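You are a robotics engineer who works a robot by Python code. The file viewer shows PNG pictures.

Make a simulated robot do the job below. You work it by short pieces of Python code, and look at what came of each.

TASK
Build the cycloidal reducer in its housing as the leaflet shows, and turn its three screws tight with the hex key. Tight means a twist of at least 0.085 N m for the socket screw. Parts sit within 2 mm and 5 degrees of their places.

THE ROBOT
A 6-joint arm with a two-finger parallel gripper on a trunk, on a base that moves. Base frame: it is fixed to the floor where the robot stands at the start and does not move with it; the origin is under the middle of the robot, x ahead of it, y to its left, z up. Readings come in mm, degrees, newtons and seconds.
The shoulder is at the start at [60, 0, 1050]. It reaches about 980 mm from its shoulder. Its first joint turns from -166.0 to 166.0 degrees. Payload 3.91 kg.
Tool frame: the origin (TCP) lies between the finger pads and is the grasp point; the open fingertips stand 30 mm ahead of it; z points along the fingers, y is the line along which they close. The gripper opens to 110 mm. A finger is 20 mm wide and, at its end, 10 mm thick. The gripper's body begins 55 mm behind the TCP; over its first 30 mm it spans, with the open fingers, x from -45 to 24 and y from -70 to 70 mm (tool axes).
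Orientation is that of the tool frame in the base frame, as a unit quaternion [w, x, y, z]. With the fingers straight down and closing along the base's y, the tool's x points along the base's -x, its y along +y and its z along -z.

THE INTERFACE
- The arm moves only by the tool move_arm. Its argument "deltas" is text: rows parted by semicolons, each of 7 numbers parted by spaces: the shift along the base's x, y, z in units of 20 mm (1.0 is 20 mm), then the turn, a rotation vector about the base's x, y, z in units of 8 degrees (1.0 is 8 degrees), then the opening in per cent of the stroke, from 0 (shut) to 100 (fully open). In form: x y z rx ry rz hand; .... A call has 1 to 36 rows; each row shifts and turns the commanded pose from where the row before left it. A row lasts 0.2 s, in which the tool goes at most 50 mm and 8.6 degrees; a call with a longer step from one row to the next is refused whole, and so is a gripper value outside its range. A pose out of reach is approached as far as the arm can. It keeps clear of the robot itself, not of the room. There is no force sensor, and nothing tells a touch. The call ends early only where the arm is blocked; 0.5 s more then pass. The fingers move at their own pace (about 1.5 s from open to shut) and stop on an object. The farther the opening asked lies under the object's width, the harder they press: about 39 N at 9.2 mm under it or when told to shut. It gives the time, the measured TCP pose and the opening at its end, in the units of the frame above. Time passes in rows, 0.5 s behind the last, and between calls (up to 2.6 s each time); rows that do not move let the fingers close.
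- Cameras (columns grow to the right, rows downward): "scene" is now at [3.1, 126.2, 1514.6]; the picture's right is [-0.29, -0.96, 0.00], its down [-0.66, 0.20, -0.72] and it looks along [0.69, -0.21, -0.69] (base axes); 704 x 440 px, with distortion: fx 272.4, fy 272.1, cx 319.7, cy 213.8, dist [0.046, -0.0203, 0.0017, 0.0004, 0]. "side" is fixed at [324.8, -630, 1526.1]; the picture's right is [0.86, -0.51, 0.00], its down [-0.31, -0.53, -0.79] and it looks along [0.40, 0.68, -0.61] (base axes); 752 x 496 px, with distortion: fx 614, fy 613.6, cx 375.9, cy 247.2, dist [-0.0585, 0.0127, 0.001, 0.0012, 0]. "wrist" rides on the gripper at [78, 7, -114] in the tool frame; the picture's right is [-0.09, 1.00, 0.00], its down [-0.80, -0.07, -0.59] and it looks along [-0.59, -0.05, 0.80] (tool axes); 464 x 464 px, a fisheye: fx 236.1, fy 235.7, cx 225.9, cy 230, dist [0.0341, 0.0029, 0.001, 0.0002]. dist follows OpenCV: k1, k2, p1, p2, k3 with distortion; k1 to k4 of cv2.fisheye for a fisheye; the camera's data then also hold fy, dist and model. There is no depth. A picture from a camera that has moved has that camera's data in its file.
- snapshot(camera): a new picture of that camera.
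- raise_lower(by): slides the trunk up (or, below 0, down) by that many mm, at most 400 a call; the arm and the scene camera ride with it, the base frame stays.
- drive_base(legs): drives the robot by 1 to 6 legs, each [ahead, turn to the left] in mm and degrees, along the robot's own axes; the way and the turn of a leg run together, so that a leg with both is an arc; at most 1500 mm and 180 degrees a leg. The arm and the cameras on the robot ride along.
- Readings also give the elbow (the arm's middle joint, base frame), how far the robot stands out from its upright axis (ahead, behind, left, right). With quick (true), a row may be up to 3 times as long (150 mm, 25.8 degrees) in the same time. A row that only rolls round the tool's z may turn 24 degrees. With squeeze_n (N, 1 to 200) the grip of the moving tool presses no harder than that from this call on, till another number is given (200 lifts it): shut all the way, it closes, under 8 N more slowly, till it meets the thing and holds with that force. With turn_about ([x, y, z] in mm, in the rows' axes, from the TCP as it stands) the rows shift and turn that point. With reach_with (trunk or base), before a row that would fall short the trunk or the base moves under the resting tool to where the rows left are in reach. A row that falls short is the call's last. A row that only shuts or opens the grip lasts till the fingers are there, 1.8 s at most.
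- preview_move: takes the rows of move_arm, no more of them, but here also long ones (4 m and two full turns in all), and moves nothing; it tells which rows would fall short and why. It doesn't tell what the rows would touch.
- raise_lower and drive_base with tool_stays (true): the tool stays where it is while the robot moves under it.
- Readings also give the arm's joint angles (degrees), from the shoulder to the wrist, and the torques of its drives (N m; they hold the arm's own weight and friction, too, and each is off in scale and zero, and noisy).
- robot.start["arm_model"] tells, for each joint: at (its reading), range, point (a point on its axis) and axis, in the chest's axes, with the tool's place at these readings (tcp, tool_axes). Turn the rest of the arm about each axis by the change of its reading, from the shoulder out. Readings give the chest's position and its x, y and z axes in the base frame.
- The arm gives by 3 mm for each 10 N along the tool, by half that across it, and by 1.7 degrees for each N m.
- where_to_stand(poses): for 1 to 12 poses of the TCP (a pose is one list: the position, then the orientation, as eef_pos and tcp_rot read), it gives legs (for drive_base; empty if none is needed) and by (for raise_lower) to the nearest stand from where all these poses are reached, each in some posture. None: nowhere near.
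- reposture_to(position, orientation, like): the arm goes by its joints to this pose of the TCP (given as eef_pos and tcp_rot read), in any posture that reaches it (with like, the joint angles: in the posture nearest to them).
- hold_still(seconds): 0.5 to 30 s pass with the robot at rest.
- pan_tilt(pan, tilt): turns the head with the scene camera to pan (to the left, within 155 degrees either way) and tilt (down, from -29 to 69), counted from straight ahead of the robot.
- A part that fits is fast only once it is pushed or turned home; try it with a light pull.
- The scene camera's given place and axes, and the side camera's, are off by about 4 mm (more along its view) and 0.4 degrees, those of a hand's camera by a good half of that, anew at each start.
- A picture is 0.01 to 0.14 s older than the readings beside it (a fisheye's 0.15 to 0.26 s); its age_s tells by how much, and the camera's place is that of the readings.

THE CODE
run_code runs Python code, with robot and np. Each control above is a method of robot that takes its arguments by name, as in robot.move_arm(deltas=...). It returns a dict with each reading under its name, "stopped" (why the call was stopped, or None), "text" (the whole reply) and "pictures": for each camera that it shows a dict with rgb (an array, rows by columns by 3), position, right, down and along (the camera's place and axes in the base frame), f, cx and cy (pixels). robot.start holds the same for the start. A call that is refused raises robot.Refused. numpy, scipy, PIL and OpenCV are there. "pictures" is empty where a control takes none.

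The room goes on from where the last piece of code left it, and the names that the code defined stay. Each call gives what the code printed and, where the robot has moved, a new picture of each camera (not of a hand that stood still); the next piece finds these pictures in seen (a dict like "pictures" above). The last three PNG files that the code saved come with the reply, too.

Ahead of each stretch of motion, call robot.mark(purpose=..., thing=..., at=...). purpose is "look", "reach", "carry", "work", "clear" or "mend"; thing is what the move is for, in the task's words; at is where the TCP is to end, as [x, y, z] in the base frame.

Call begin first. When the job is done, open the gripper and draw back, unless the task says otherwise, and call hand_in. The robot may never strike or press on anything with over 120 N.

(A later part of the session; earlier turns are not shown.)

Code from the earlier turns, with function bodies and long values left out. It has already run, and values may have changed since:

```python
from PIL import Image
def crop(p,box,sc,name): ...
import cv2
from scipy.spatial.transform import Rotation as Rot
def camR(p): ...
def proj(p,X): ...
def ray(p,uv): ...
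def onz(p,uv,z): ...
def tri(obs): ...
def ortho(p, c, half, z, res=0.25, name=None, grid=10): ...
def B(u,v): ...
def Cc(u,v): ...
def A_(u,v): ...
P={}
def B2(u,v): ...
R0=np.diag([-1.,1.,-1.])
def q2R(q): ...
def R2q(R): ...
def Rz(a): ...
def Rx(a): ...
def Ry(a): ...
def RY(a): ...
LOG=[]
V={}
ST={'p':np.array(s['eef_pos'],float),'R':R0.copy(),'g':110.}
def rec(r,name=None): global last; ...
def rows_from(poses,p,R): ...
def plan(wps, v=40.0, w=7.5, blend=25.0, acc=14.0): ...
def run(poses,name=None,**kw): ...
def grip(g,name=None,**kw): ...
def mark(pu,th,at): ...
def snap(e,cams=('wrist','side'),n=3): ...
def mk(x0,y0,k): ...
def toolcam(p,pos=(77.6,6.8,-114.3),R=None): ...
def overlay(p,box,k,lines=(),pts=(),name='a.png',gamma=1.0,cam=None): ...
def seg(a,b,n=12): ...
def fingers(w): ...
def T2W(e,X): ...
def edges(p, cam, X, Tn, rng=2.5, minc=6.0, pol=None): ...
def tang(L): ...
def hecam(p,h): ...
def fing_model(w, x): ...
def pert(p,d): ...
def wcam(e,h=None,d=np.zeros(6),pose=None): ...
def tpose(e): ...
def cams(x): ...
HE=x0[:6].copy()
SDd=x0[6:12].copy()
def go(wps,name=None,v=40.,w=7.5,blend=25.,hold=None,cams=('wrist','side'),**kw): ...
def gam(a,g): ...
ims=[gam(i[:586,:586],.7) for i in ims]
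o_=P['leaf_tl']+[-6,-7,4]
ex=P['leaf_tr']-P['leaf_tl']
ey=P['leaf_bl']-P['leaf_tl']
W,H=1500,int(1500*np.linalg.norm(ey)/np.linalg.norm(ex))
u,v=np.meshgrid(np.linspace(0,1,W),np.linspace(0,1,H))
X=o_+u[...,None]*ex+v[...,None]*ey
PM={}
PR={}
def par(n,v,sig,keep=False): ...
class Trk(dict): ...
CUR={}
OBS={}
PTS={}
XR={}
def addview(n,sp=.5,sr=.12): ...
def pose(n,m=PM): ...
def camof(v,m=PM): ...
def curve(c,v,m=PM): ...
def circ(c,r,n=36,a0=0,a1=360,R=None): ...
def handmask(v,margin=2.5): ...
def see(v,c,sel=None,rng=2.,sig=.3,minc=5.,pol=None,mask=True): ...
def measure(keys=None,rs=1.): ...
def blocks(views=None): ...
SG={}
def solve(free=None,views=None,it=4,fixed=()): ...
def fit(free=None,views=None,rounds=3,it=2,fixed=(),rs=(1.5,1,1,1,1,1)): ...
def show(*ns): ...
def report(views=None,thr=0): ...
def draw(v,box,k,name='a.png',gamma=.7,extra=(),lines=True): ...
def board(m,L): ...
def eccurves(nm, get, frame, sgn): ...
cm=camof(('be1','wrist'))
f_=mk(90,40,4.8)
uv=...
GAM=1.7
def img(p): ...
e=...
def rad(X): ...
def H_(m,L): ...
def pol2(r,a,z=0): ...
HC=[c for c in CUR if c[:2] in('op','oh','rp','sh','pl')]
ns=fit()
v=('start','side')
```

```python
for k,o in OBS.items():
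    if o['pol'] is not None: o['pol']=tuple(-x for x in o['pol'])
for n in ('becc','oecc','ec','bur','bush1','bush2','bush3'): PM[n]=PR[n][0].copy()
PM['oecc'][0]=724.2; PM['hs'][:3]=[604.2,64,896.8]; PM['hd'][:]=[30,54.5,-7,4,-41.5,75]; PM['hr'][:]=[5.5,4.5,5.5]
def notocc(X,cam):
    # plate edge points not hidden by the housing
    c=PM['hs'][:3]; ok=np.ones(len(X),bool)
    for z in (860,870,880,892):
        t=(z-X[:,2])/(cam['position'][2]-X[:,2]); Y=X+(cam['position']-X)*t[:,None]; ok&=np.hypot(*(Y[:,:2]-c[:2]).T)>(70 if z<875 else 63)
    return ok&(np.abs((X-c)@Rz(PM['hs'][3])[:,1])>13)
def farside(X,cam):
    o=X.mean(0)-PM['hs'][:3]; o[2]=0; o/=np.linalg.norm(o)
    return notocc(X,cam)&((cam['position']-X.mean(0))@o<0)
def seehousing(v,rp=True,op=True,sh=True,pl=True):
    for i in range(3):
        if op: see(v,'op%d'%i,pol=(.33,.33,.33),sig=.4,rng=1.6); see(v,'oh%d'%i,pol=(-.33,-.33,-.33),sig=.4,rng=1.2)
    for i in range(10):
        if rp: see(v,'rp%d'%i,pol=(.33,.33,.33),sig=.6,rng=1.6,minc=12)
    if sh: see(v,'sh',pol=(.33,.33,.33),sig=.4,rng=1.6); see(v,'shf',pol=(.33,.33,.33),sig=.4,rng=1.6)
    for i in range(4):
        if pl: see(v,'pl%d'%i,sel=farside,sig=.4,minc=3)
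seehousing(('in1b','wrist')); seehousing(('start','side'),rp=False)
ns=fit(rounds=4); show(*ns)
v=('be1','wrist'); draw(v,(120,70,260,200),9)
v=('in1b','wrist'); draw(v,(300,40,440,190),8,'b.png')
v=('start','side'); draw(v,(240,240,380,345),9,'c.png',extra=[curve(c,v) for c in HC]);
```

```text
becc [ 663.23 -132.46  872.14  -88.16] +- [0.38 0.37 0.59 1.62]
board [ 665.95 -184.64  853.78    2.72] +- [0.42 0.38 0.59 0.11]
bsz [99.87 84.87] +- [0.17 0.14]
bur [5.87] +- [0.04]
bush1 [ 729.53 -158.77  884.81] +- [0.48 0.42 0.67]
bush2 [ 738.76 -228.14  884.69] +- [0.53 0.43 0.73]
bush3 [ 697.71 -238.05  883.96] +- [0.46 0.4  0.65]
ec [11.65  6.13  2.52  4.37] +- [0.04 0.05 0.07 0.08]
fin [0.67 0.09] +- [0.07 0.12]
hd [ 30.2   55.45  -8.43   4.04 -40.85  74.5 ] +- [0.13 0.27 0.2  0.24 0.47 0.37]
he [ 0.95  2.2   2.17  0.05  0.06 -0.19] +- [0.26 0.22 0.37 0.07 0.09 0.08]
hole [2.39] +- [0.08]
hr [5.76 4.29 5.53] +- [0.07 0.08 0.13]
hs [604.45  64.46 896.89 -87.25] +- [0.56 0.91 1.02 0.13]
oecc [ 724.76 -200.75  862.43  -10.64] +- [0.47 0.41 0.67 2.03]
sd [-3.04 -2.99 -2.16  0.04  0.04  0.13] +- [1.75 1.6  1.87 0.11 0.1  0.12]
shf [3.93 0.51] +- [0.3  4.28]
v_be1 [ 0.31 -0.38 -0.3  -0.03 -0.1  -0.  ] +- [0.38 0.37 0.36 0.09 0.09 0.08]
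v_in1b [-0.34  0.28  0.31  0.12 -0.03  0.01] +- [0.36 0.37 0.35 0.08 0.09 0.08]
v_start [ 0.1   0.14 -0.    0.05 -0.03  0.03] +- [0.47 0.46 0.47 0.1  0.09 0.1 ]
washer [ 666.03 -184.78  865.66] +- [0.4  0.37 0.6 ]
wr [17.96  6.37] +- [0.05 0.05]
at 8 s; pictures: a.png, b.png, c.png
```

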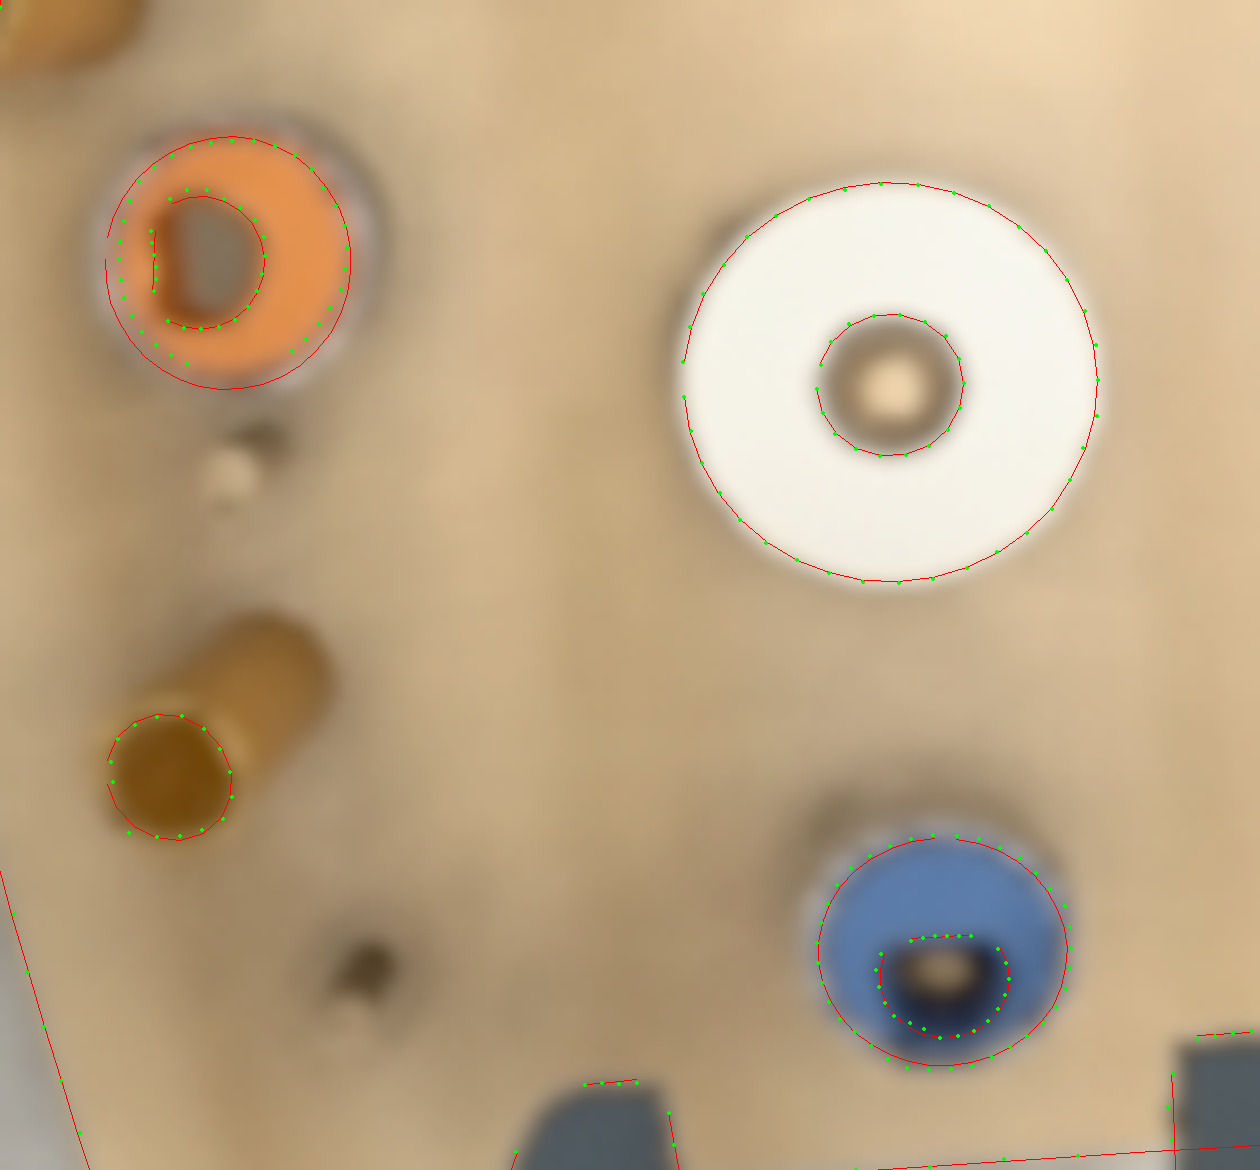

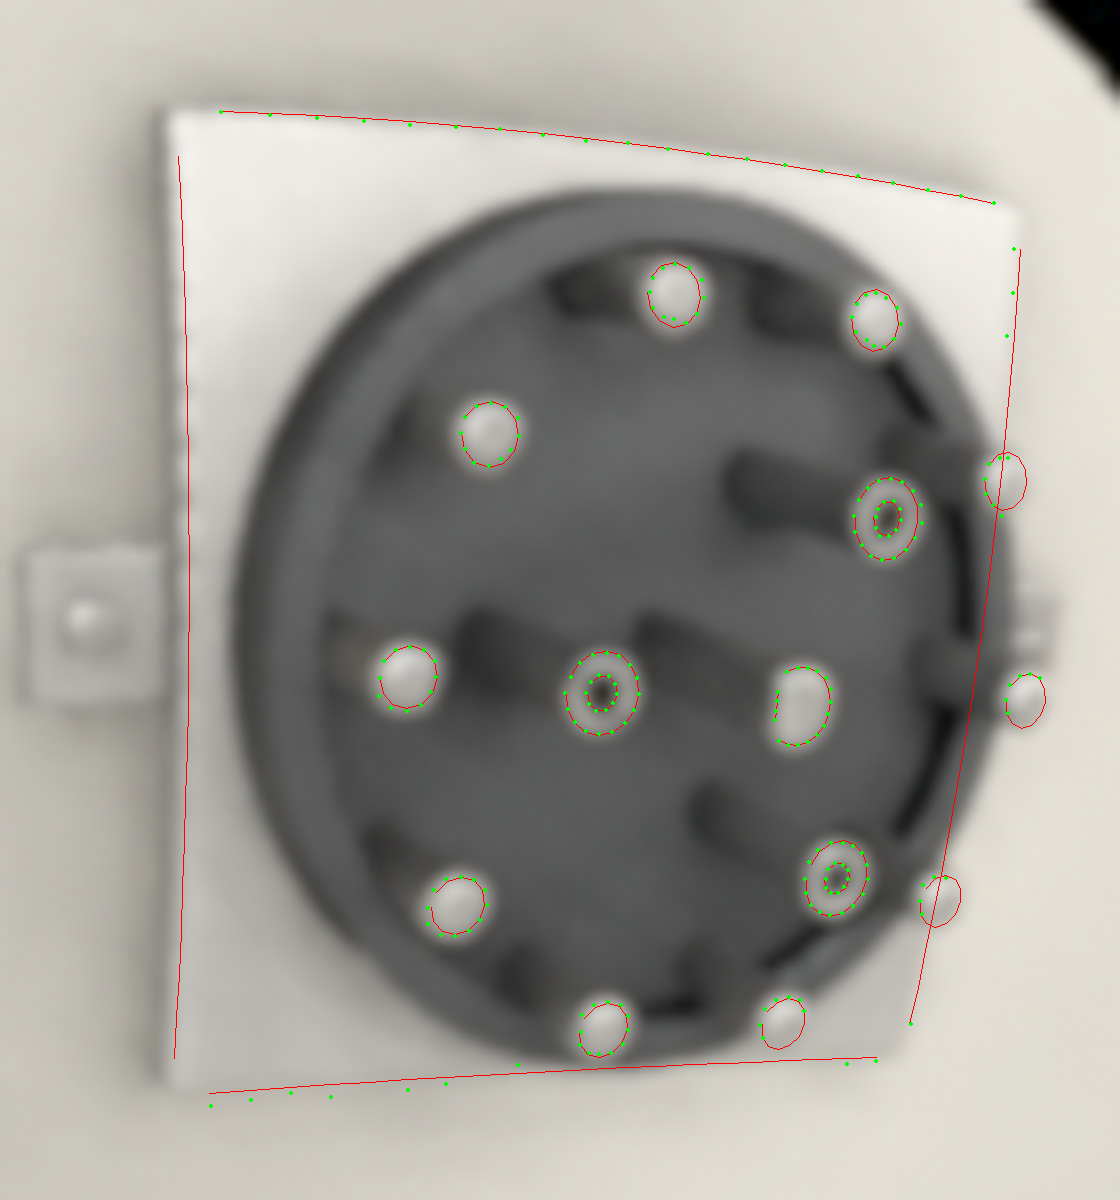

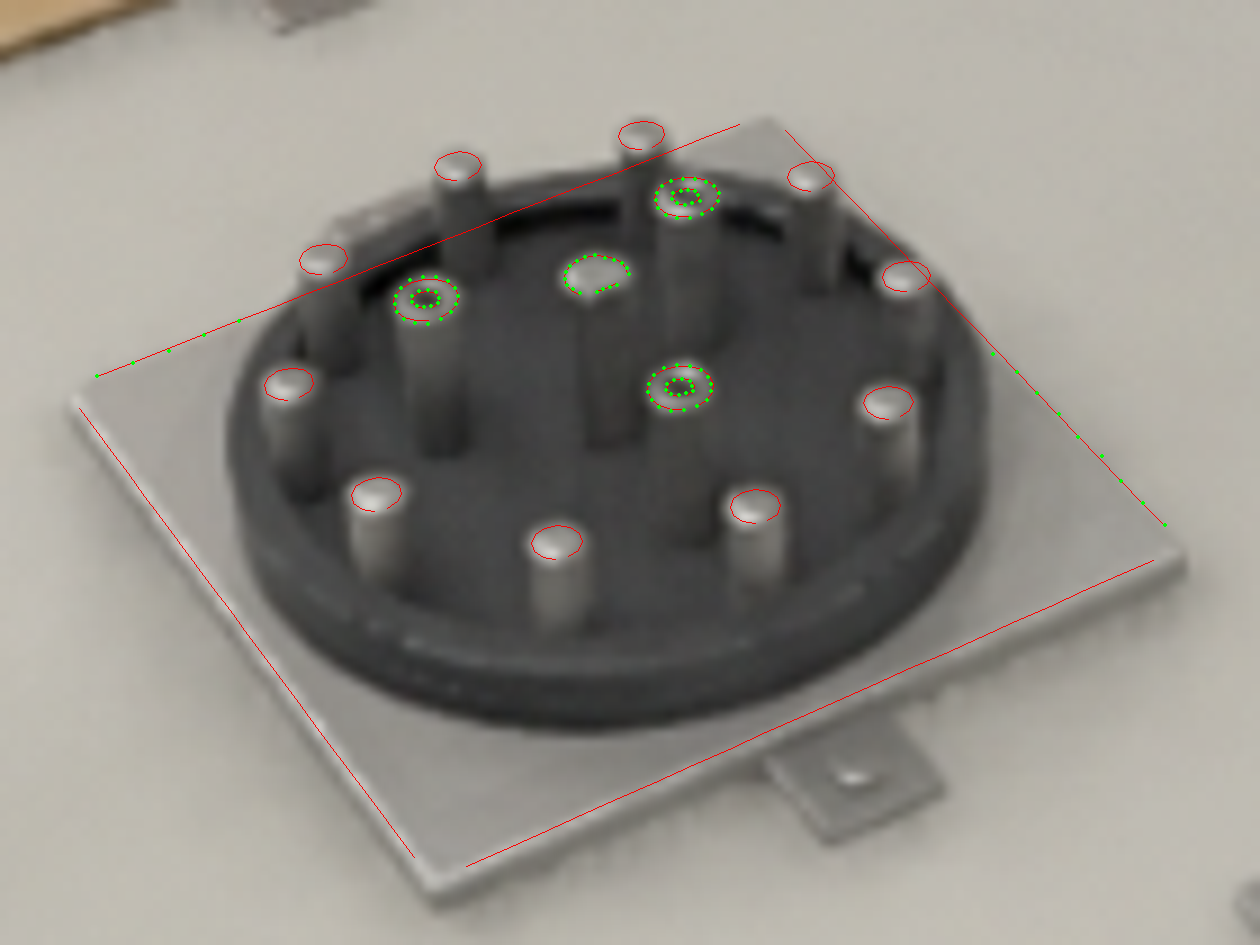

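```python
for k in [k for k in OBS if k[1][:2]=='pl']: del OBS[k]
def off(n):
    p,R=pose(n); return p-V[n]['cp'], Rot.from_matrix(R@V[n]['cR'].T).as_rotvec(degrees=True)
print(off('in1b'),off('be1'))
def cmd(n,p,R):
    dp,dr=off(n); return np.array(p,float)-dp, Rot.from_rotvec(-dr,degrees=True).as_matrix()@R
def wview(n,fin=True):
    addview(n)
    if fin:
        for i in (0,2,3,4,6,7): see((n,'wrist'),'fin%d'%i,mask=False,sig=.8)
def seeboard(v,parts=('washer','bush1','bush2','bush3')):
    for c in ['b_near','b_far','b_l','b_r']: see(v,c,sig=.5)
    if 'washer' in parts: see(v,'wash_o'); see(v,'wash_i')
    for n in parts:
        if n[:4]=='bush': see(v,n,pol=(-.7,-.3,0),minc=3,sig=.4,rng=1.5)
def seeecc(v,nm,blue):
    if blue: see(v,nm+'_o',pol=(-.7,0,.7),sig=.5); see(v,nm+'_h',pol=(0,-.3,-.7),minc=3); see(v,nm+'_f',pol=(0,-.3,-.7))
    else: see(v,nm+'_o',pol=(.7,0,-.7),sig=.5); see(v,nm+'_h',pol=(-1,0,0)); see(v,nm+'_f',pol=(-1,0,0))
p,R=cmd('be1',(663.2,-132.5,894.3),RY(92))
e=go([(p,R)],'be2',v=20)
wview('be2'); v=('be2','wrist'); seeboard(v); seeecc(v,'becc',1); seeecc(v,'oecc',0)
ns=fit(); show('becc','oecc','he','ec','board','v_be2'); print(pose('be2')[0],off('be2'))
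draw(v,(165,150,285,260),10,lines=False); draw(v,(60,20,380,270),4,'b.png'); draw(('be2','side'),(370,300,440,375),14,'c.png');
```

```text
(array([-1.62, -0.14,  1.35]), array([-0.16, -0.06, -0.19])) (array([-0.02,  0.41, -0.13]), array([-0.07, -0.14,  0.04]))
be2 t 9.4 pos [ 664.6 -131.1  895.1] err [1.38 1.81 0.67] rot [-0.07 -0.14  0.31] w 36.5 stop None
    q [  14.5   34.3    0.   105.6   -0.1   40.1 -106.6] tq [  0.02 -20.67  -0.22  -5.71  -0.01  -0.1    0.04] chest [  96.5    0.3 1050.4]
becc [ 663.5  -132.44  872.31  -88.59] +- [0.31 0.32 0.51 1.23]
oecc [ 725.12 -200.57  862.34  -11.37] +- [0.39 0.35 0.59 1.5 ]
he [ 1.    2.24  2.23  0.07  0.04 -0.2 ] +- [0.24 0.2  0.35 0.06 0.08 0.08]
ec [11.63  6.2   2.64  4.45] +- [0.04 0.03 0.06 0.06]
board [ 666.25 -184.56  854.1     2.76] +- [0.34 0.32 0.52 0.1 ]
v_be2 [-0.27 -0.25 -0.37 -0.07 -0.02  0.01] +- [0.3  0.3  0.3  0.08 0.07 0.07]
[ 663.67 -132.35  894.45] (array([0.44, 0.55, 0.03]), array([-0.11, -0.16,  0.27]))
at 9 s; pictures: scene, wrist, side, a.png, b.png, c.png
```

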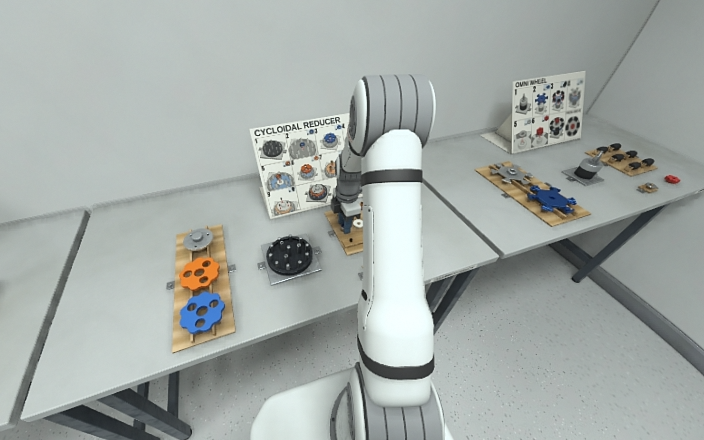

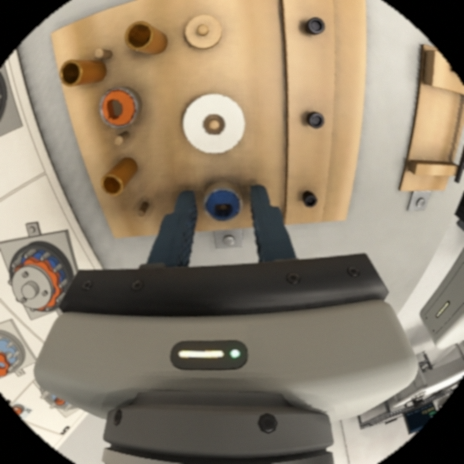

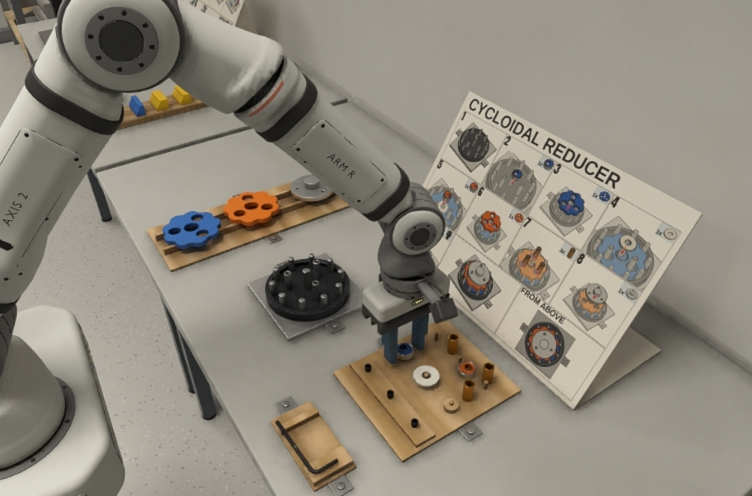

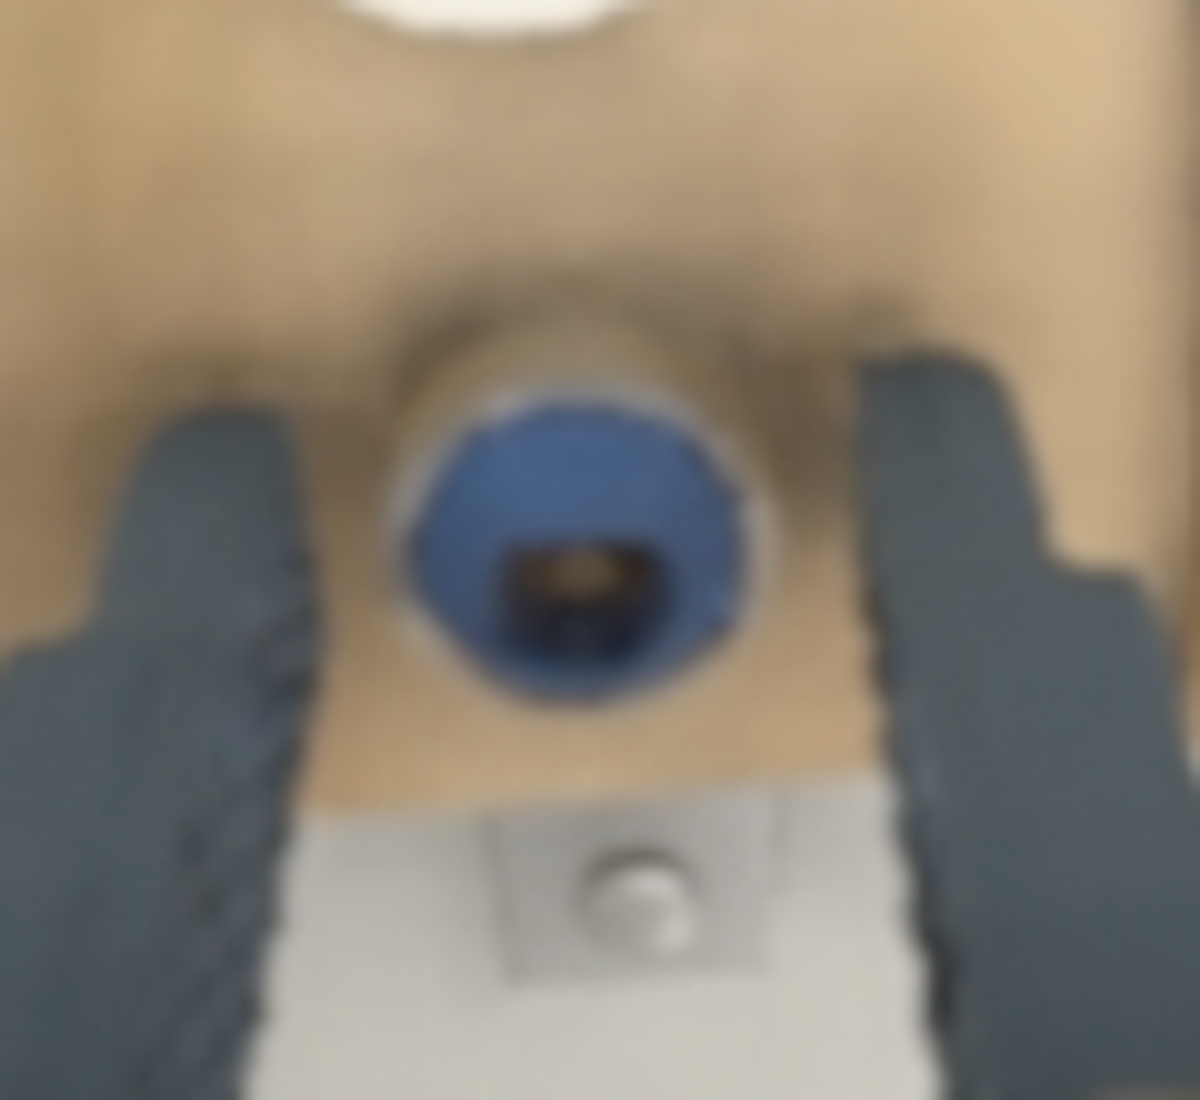

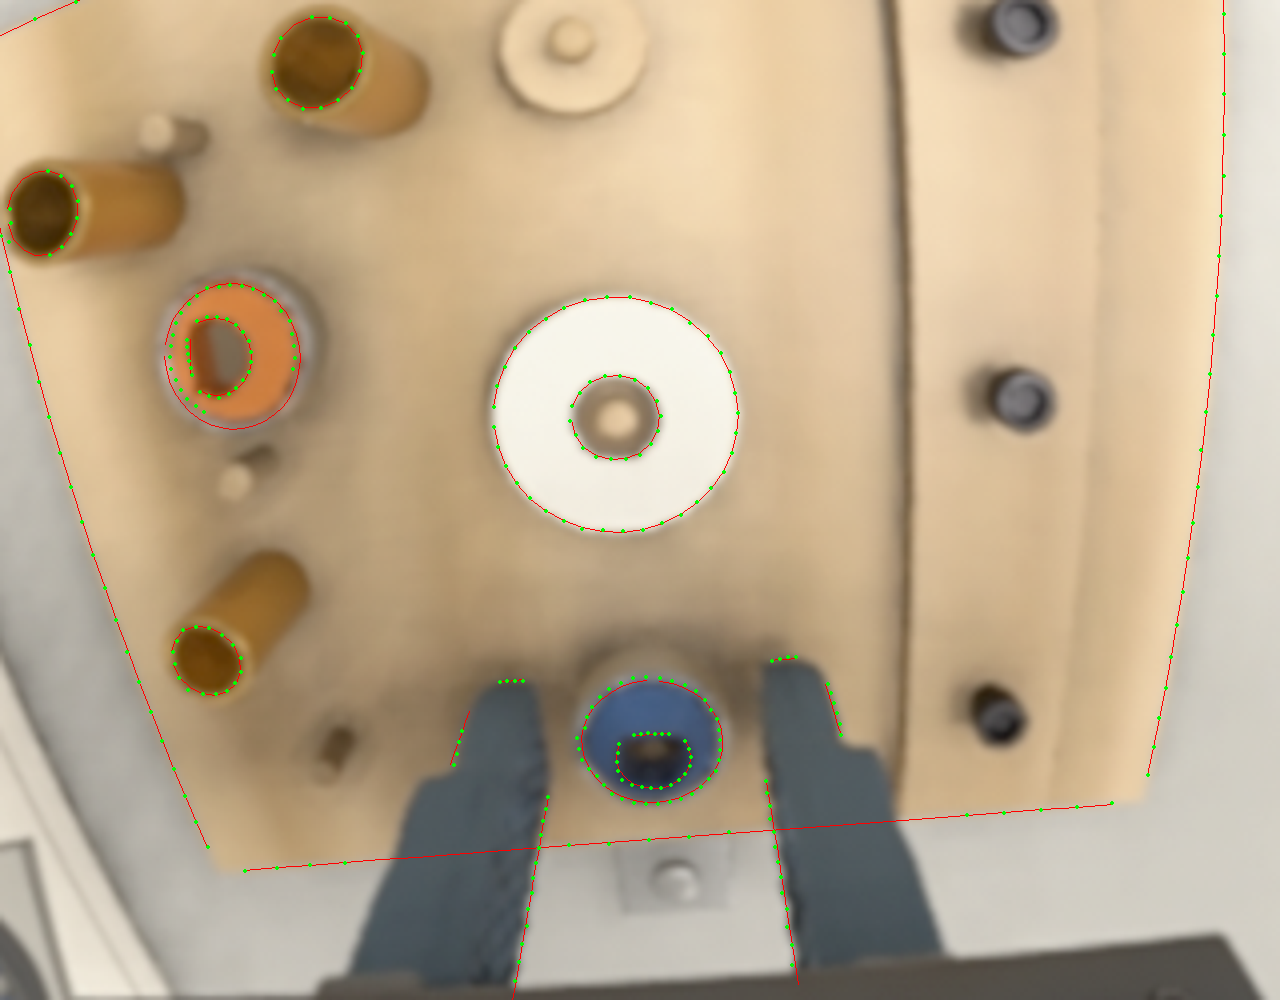

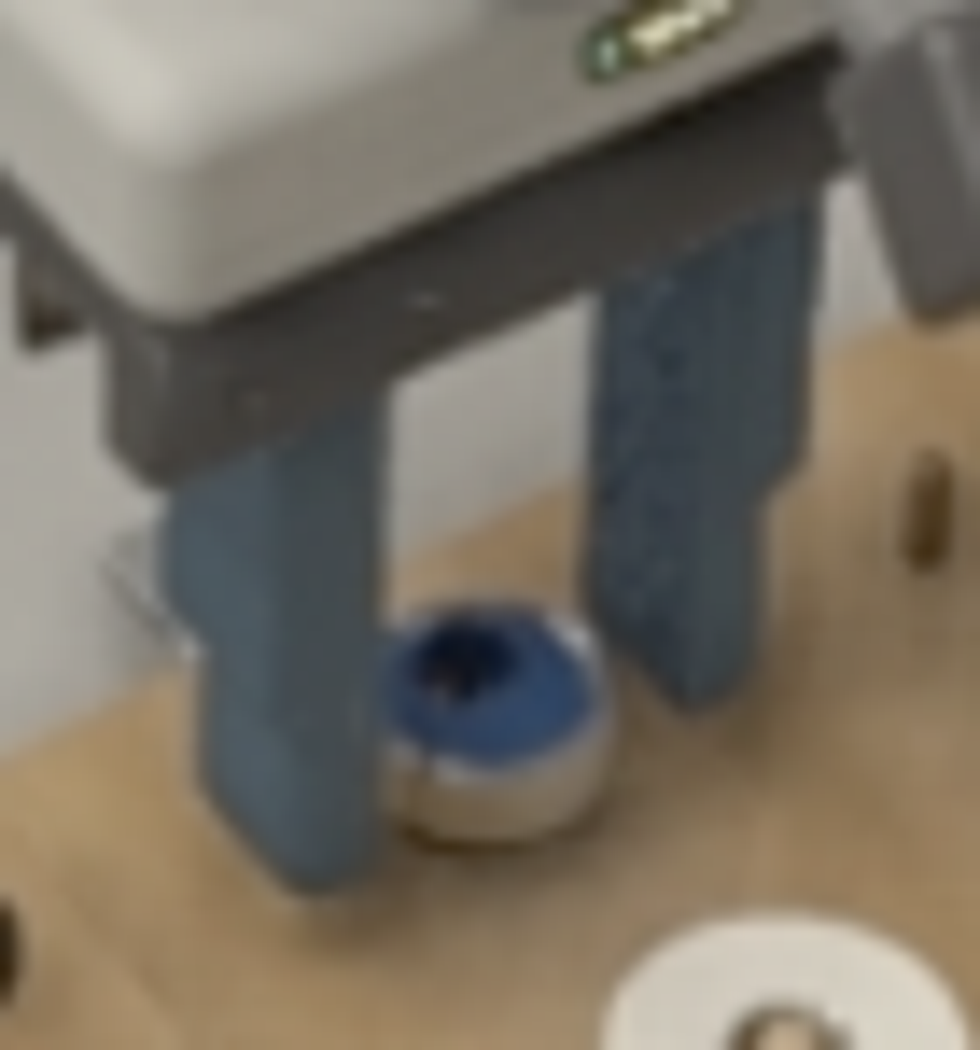

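```python
e=grip(0,'be3',squeeze_n=25); e['pics']={}; snap(e)
def shaft(): return PM['hs'][:2].copy()
tgt=np.r_[shaft()+pol2(2.5,PM['hs'][3])[:2],985]
mark('carry','blue eccentric',(*tgt[:2],897))
p0=ST['p'].copy()
e=go([(p0+[0,0,22],None,None,14),(p0+[0,10,85],),(tgt+[0,-10,8],RY(93.5)),(tgt,)],'be4',blend=40)
v=('be4','wrist'); wview('be4'); wview('be3')
draw(v,(110,60,340,270),5.5,lines=False,extra=[curve(c,v) for c in HC if c[:2]!='pl']);draw(('be3','wrist'),(165,150,285,260),10,'b.png',lines=False);
```

```text
be3 t 10.6 pos [ 664.3 -130.8  895. ] err [1.08 2.11 0.57] rot [-0.07 -0.14  0.31] w 24.6 stop None
    q [  14.5   34.3    0.   105.7   -0.2   40.1 -106.5] tq [ -0.13 -20.76  -0.36  -5.9   -0.01  -0.07   0.05] chest [  96.6    0.3 1050.3]
be4 t 13.1 pos [605.3  63.1 984.8] err [ 0.66  1.6  -0.2 ] rot [ 0.07  0.25 -0.34] w 24.6 stop None
    q [ -7.9  18.1   0.  115.8   0.2  46.4 -85.4] tq [  0.62 -16.    -0.21  -6.6    0.1   -0.01   0.02] chest [  96.4    0.3 1050.4]
at 13 s; pictures: scene, wrist, side, a.png, b.png
```

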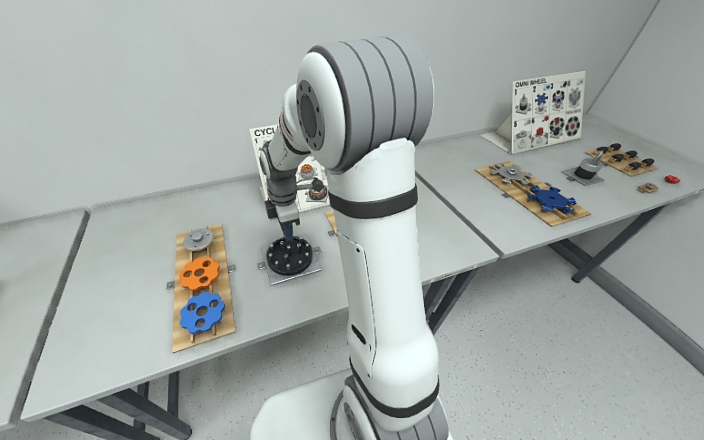

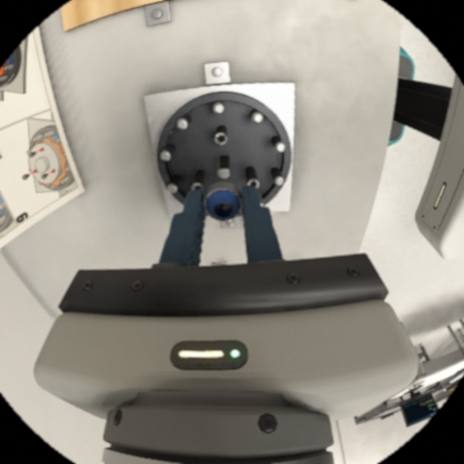

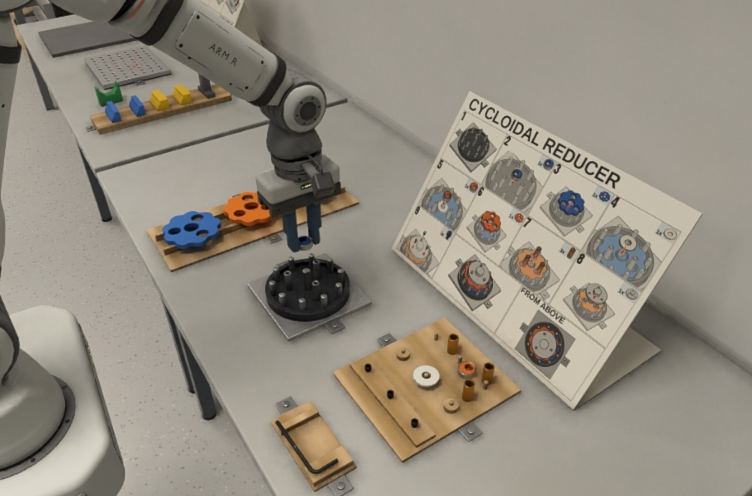

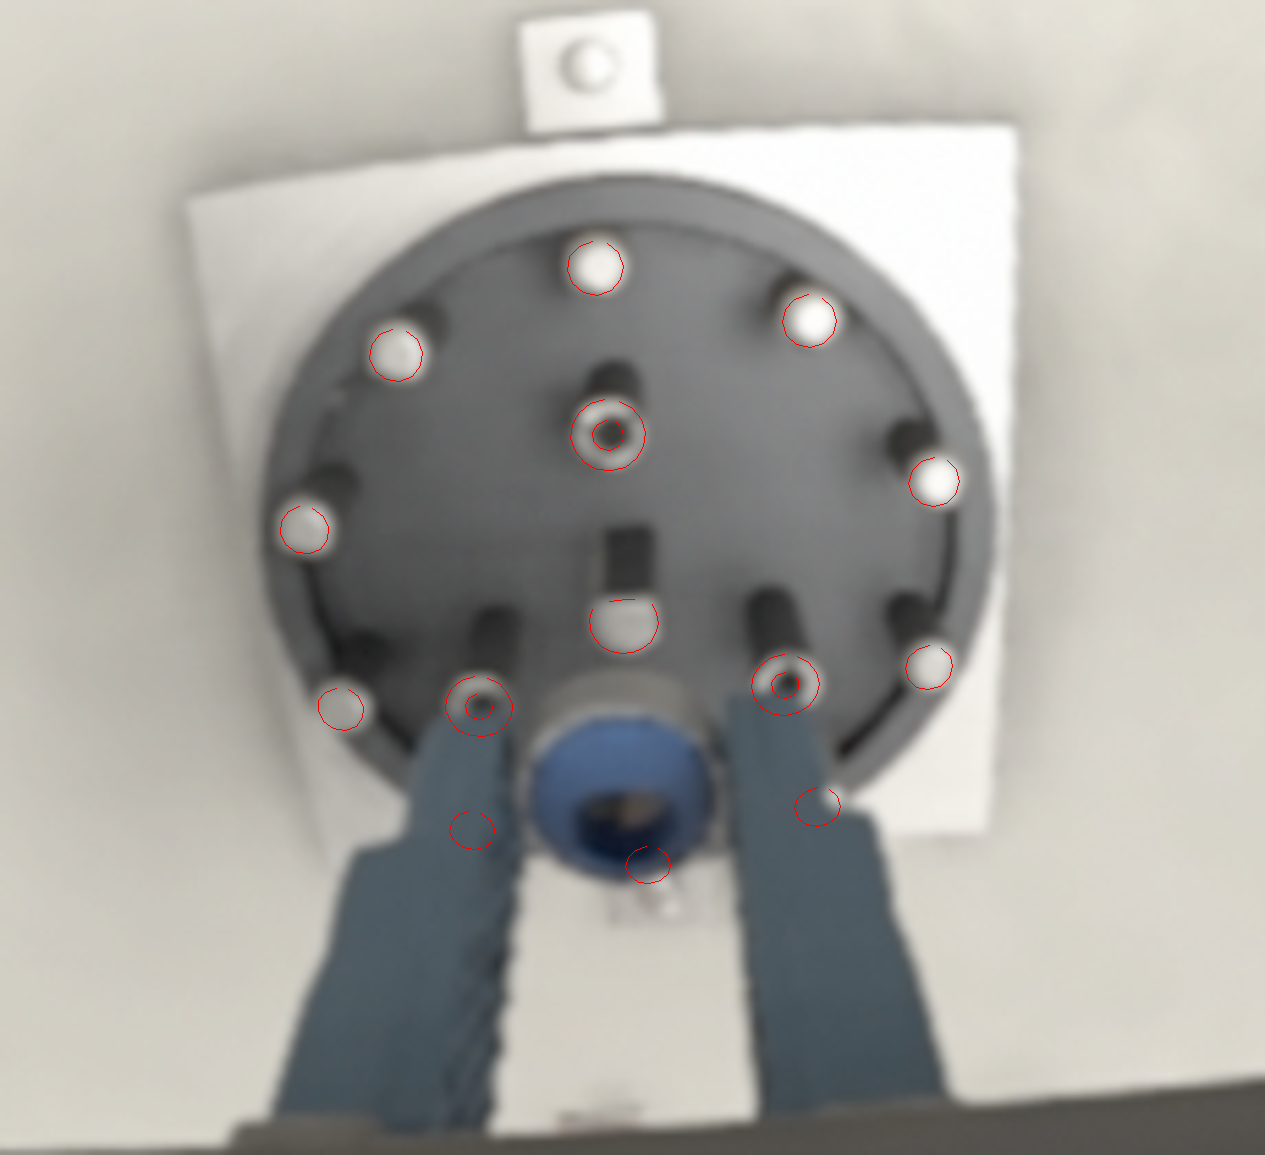

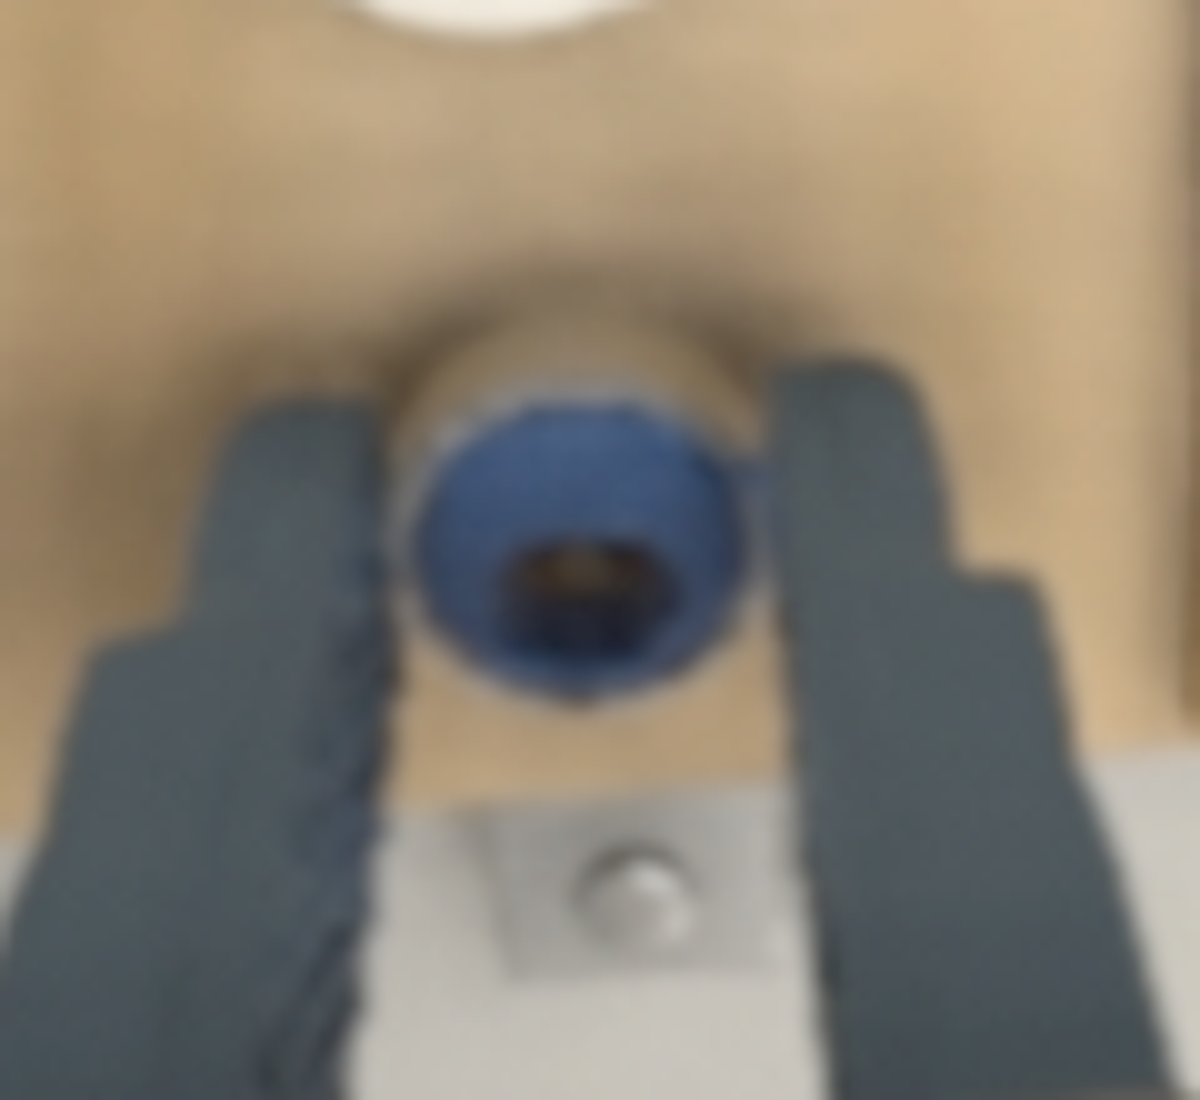

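```python
_hm=handmask
def handmask(v,margin=2.5):
    M=_hm(v,margin); e=V[v[0]]
    if 'held' in e:
        cam=camof(v); tp,tR=pose(v[0]); M2=np.zeros(M.shape,np.uint8)
        for g in e['held']: cv2.fillConvexPoly(M2,cv2.convexHull(proj(cam,g@tR.T+tp).round().astype(np.int32)),255)
        M|=cv2.dilate(M2,np.ones((5,5),np.uint8))>0
    return M
def cyl(c,r,h): return np.vstack([circ(c,r),circ(np.array(c)+[0,0,h],r)])
def intool(n,X,m=PM): tp,tR=pose(n,m); return (np.array(X)-tp)@tR
def yawof(R): return np.degrees(np.arctan2(-R[1,0],-R[0,0]))
def wrap(a): return (a+180)%360-180
# held pose: centre in tool frame, yaw relative to the tool's yaw
c0=intool('be2',PM['becc'][:3]); par('hb',np.r_[c0,PM['becc'][3]-yawof(pose('be2')[1])],[2,2,2,10])
eccurves('hb',lambda m:(m['hb'][:3],R0.T@Rz(m['hb'][3])),'t',1)
XR['hb']=lambda m:np.r_[(intool('be2',m['becc'][:3],m)-m['hb'][:3])/[.3,.6,.15],wrap(m['becc'][3]-yawof(pose('be2',m)[1])-m['hb'][3])/1.5]
def seeheld(v,nm,blue):
    seeecc(v,nm,blue)
    for s_ in '_o','_h','_f': OBS[(v,nm+s_)]['mask']=False
for n in ('be3','be4'): V[n]['held']=[cyl(c0,13,10)]; seeheld((n,'wrist'),'hb',1)
seeboard(('be3','wrist'))
par('rim',[66.5,-25,60],[2,5,2]); par('floor',[-32],4)
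CUR['rim']=(lambda m:H_(m,circ((0,0,m['rim'][1]),m['rim'][0],72)),'w')
CUR['rimb']=(lambda m:H_(m,circ((0,0,m['hd'][4]),m['rim'][0],72)),'w')
def facing(X,cam,c=None):
    c=PM['hs'][:3] if c is None else c
    d=(X-c)[:,:2]; d/=np.linalg.norm(d,axis=1)[:,None]; u=(cam['position']-X)[:,:2]; return (d*u).sum(1)/np.linalg.norm(cam['position']-X,axis=1)
def nopins(X,cam):
    uv=proj(cam,X); ok=np.ones(len(X),bool); f=cam['f']
    for i in range(10):
        for z in (-18,-12,-8):
            c=H_(PM,pol2(55.3,36*i,z)); ok&=np.linalg.norm(uv-proj(cam,c),axis=1)>6*f/np.linalg.norm(c-cam['position'])+2
    return ok
def seerim(v):
    see(v,'rim',sel=lambda X,cam:(facing(X,cam)<-.02)&nopins(X,cam),pol=(-.33,-.33,-.33),rng=2.5,sig=.5,minc=10)
    see(v,'rimb',sel=lambda X,cam:(facing(X,cam)>.1),pol=(-.33,-.33,-.33),rng=2.5,sig=.7,minc=10)
v=('be4','wrist'); seehousing(v,pl=False)
for vv in (v,('in1b','wrist'),('start','side')): seerim(vv)
ns=fit(rounds=4); show('hs','hd','hr','hole','shf','rim','hb','ec','he','v_be4','sd'); print(off('be4'))
draw(v,(140,60,310,240),7,extra=[H_(PM,circ(pol2(30,120*i,-32),5.5)) for i in range(3)]+[H_(PM,circ((0,0,-32),5.7,20,45,315))])
v=('start','side'); draw(v,(240,240,380,345),9,'c.png',extra=[H_(PM,circ(pol2(30,120*i,-32),5.5)) for i in range(3)]+[H_(PM,circ((0,0,-32),5.7,20,45,315))]);
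```

```text
hs [604.26  63.94 897.5  -87.3 ] +- [0.34 0.54 0.66 0.11]
hd [ 30.15  55.31  -8.48   4.09 -41.37  74.  ] +- [0.09 0.17 0.18 0.21 0.39 2.  ]
hr [5.61 4.06 5.31] +- [0.05 0.06 0.09]
hole [2.56] +- [0.07]
shf [ 3.81 -0.41] +- [0.19 3.68]
rim [ 68.24 -26.19  60.  ] +- [0.23 0.32 2.  ]
hb [   0.17    0.28   22.11 -181.24] +- [0.21 0.08 0.39 1.25]
ec [11.75  6.18  2.65  4.44] +- [0.03 0.03 0.05 0.06]
he [ 0.96  2.23  2.29  0.08  0.04 -0.24] +- [0.21 0.18 0.31 0.05 0.07 0.07]
v_be4 [ 0.16  0.16  0.15  0.05 -0.01 -0.  ] +- [0.34 0.37 0.37 0.11 0.09 0.09]
sd [-3.37 -2.29 -1.66 -0.02 -0.    0.14] +- [1.7  1.39 1.75 0.1  0.1  0.1 ]
(array([ 0.02,  0.65, -0.2 ]), array([ 0.11,  0.21, -0.36]))
at 13 s; pictures: a.png, c.png
```

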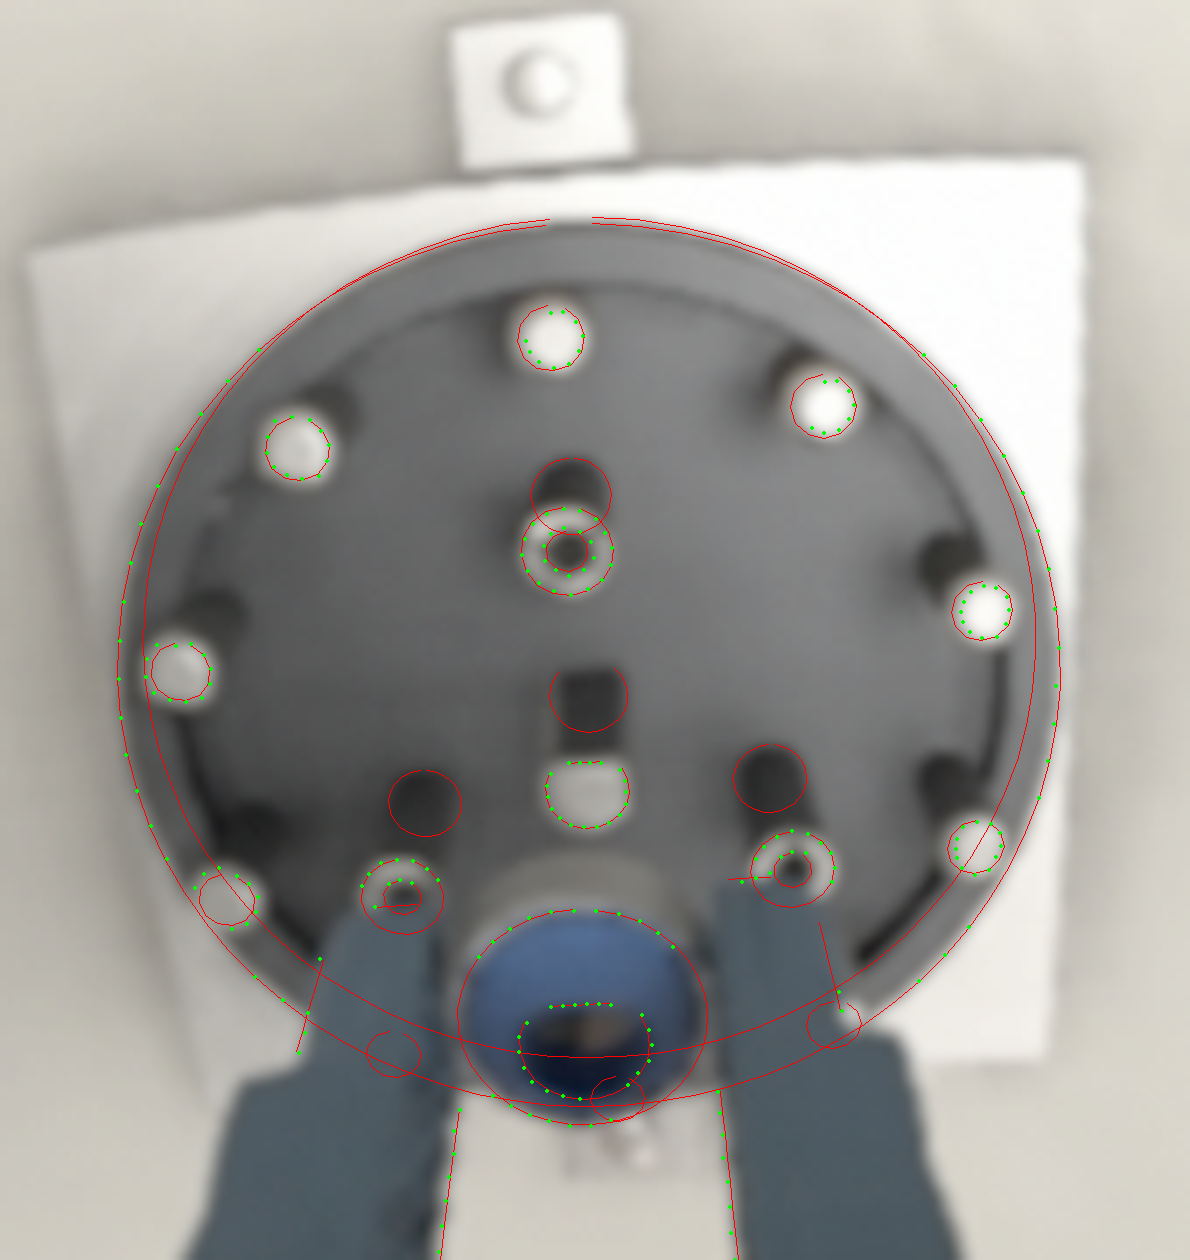

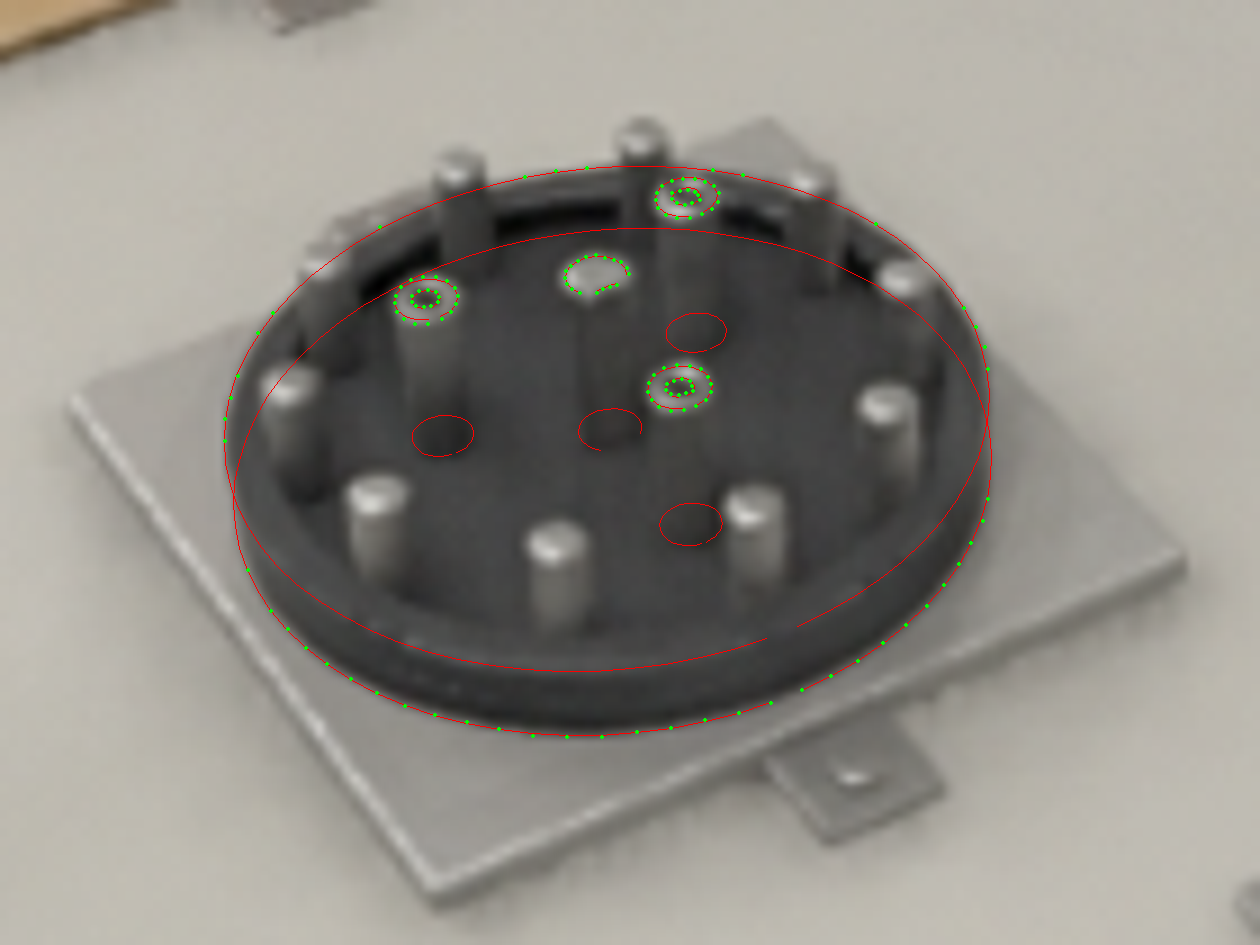

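```python
def ecc_target(h,sgn,ztop,xy=None):
    hb=PM[h]; R=RY(PM['hs'][3]-hb[3]); hole=hb[:3]+R0.T@Rz(hb[3])@np.array([-sgn*PM['ec'][2],0,0])
    return np.r_[shaft() if xy is None else xy,ztop]-R@hole,R
p,R=cmd('be4',*ecc_target('hb',1,914.5)); print(p,yawof(R))
e=go([(p,R)],'be5',v=20)
wview('be5'); e['held']=V['be4']['held']; v=('be5','wrist'); seehousing(v,pl=False,sh=False); seerim(v); seeheld(v,'hb',1)
ns=fit(); show('hs','hd','hb','ec','he','v_be5'); print(off('be5'))
pt,Rt=ecc_target('hb',1,914.5); pa,Ra=pose('be5'); print('need',pt-pa,Rot.from_matrix(Rt@Ra.T).as_rotvec(degrees=True))
draw(v,(120,60,330,270),6); draw(('be5','side'),(270,225,345,315),13,'c.png',extra=[H_(PM,circ((0,0,4),5.4))]);
```

```text
[604.64  60.82 936.81] 94.28766069481576
be5 t 14.6 pos [604.9  62.1 935.4] err [ 0.26  1.28 -1.41] rot [ 0.04 -0.03 -0.15] w 24.6 stop None
    q [ -7.9  22.7   0.  118.2  -0.1  38.9 -86.1] tq [ -0.26 -16.73  -0.26  -6.03  -0.07   0.     0.05] chest [  96.5    0.4 1050.3]
hs [604.4   63.96 897.39 -87.32] +- [0.28 0.46 0.6  0.1 ]
hd [ 30.17  55.35  -8.38   4.1  -41.28  74.  ] +- [0.09 0.16 0.16 0.21 0.38 2.  ]
hb [   0.19    0.24   22.1  -180.72] +- [0.21 0.07 0.38 1.12]
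ec [11.75  6.19  2.67  4.47] +- [0.03 0.03 0.05 0.05]
he [ 0.97  2.31  2.32  0.1   0.03 -0.22] +- [0.21 0.17 0.31 0.05 0.06 0.07]
v_be5 [-0.3   0.06  0.03  0.04 -0.05 -0.03] +- [0.29 0.3  0.31 0.1  0.09 0.09]
(array([ 0.12,  0.74, -0.8 ]), array([ 0.12, -0.08, -0.21]))
need [-0.   -0.06  0.59] [-0.    0.29 -0.68]
at 15 s; pictures: scene, wrist, side, a.png, c.png
```

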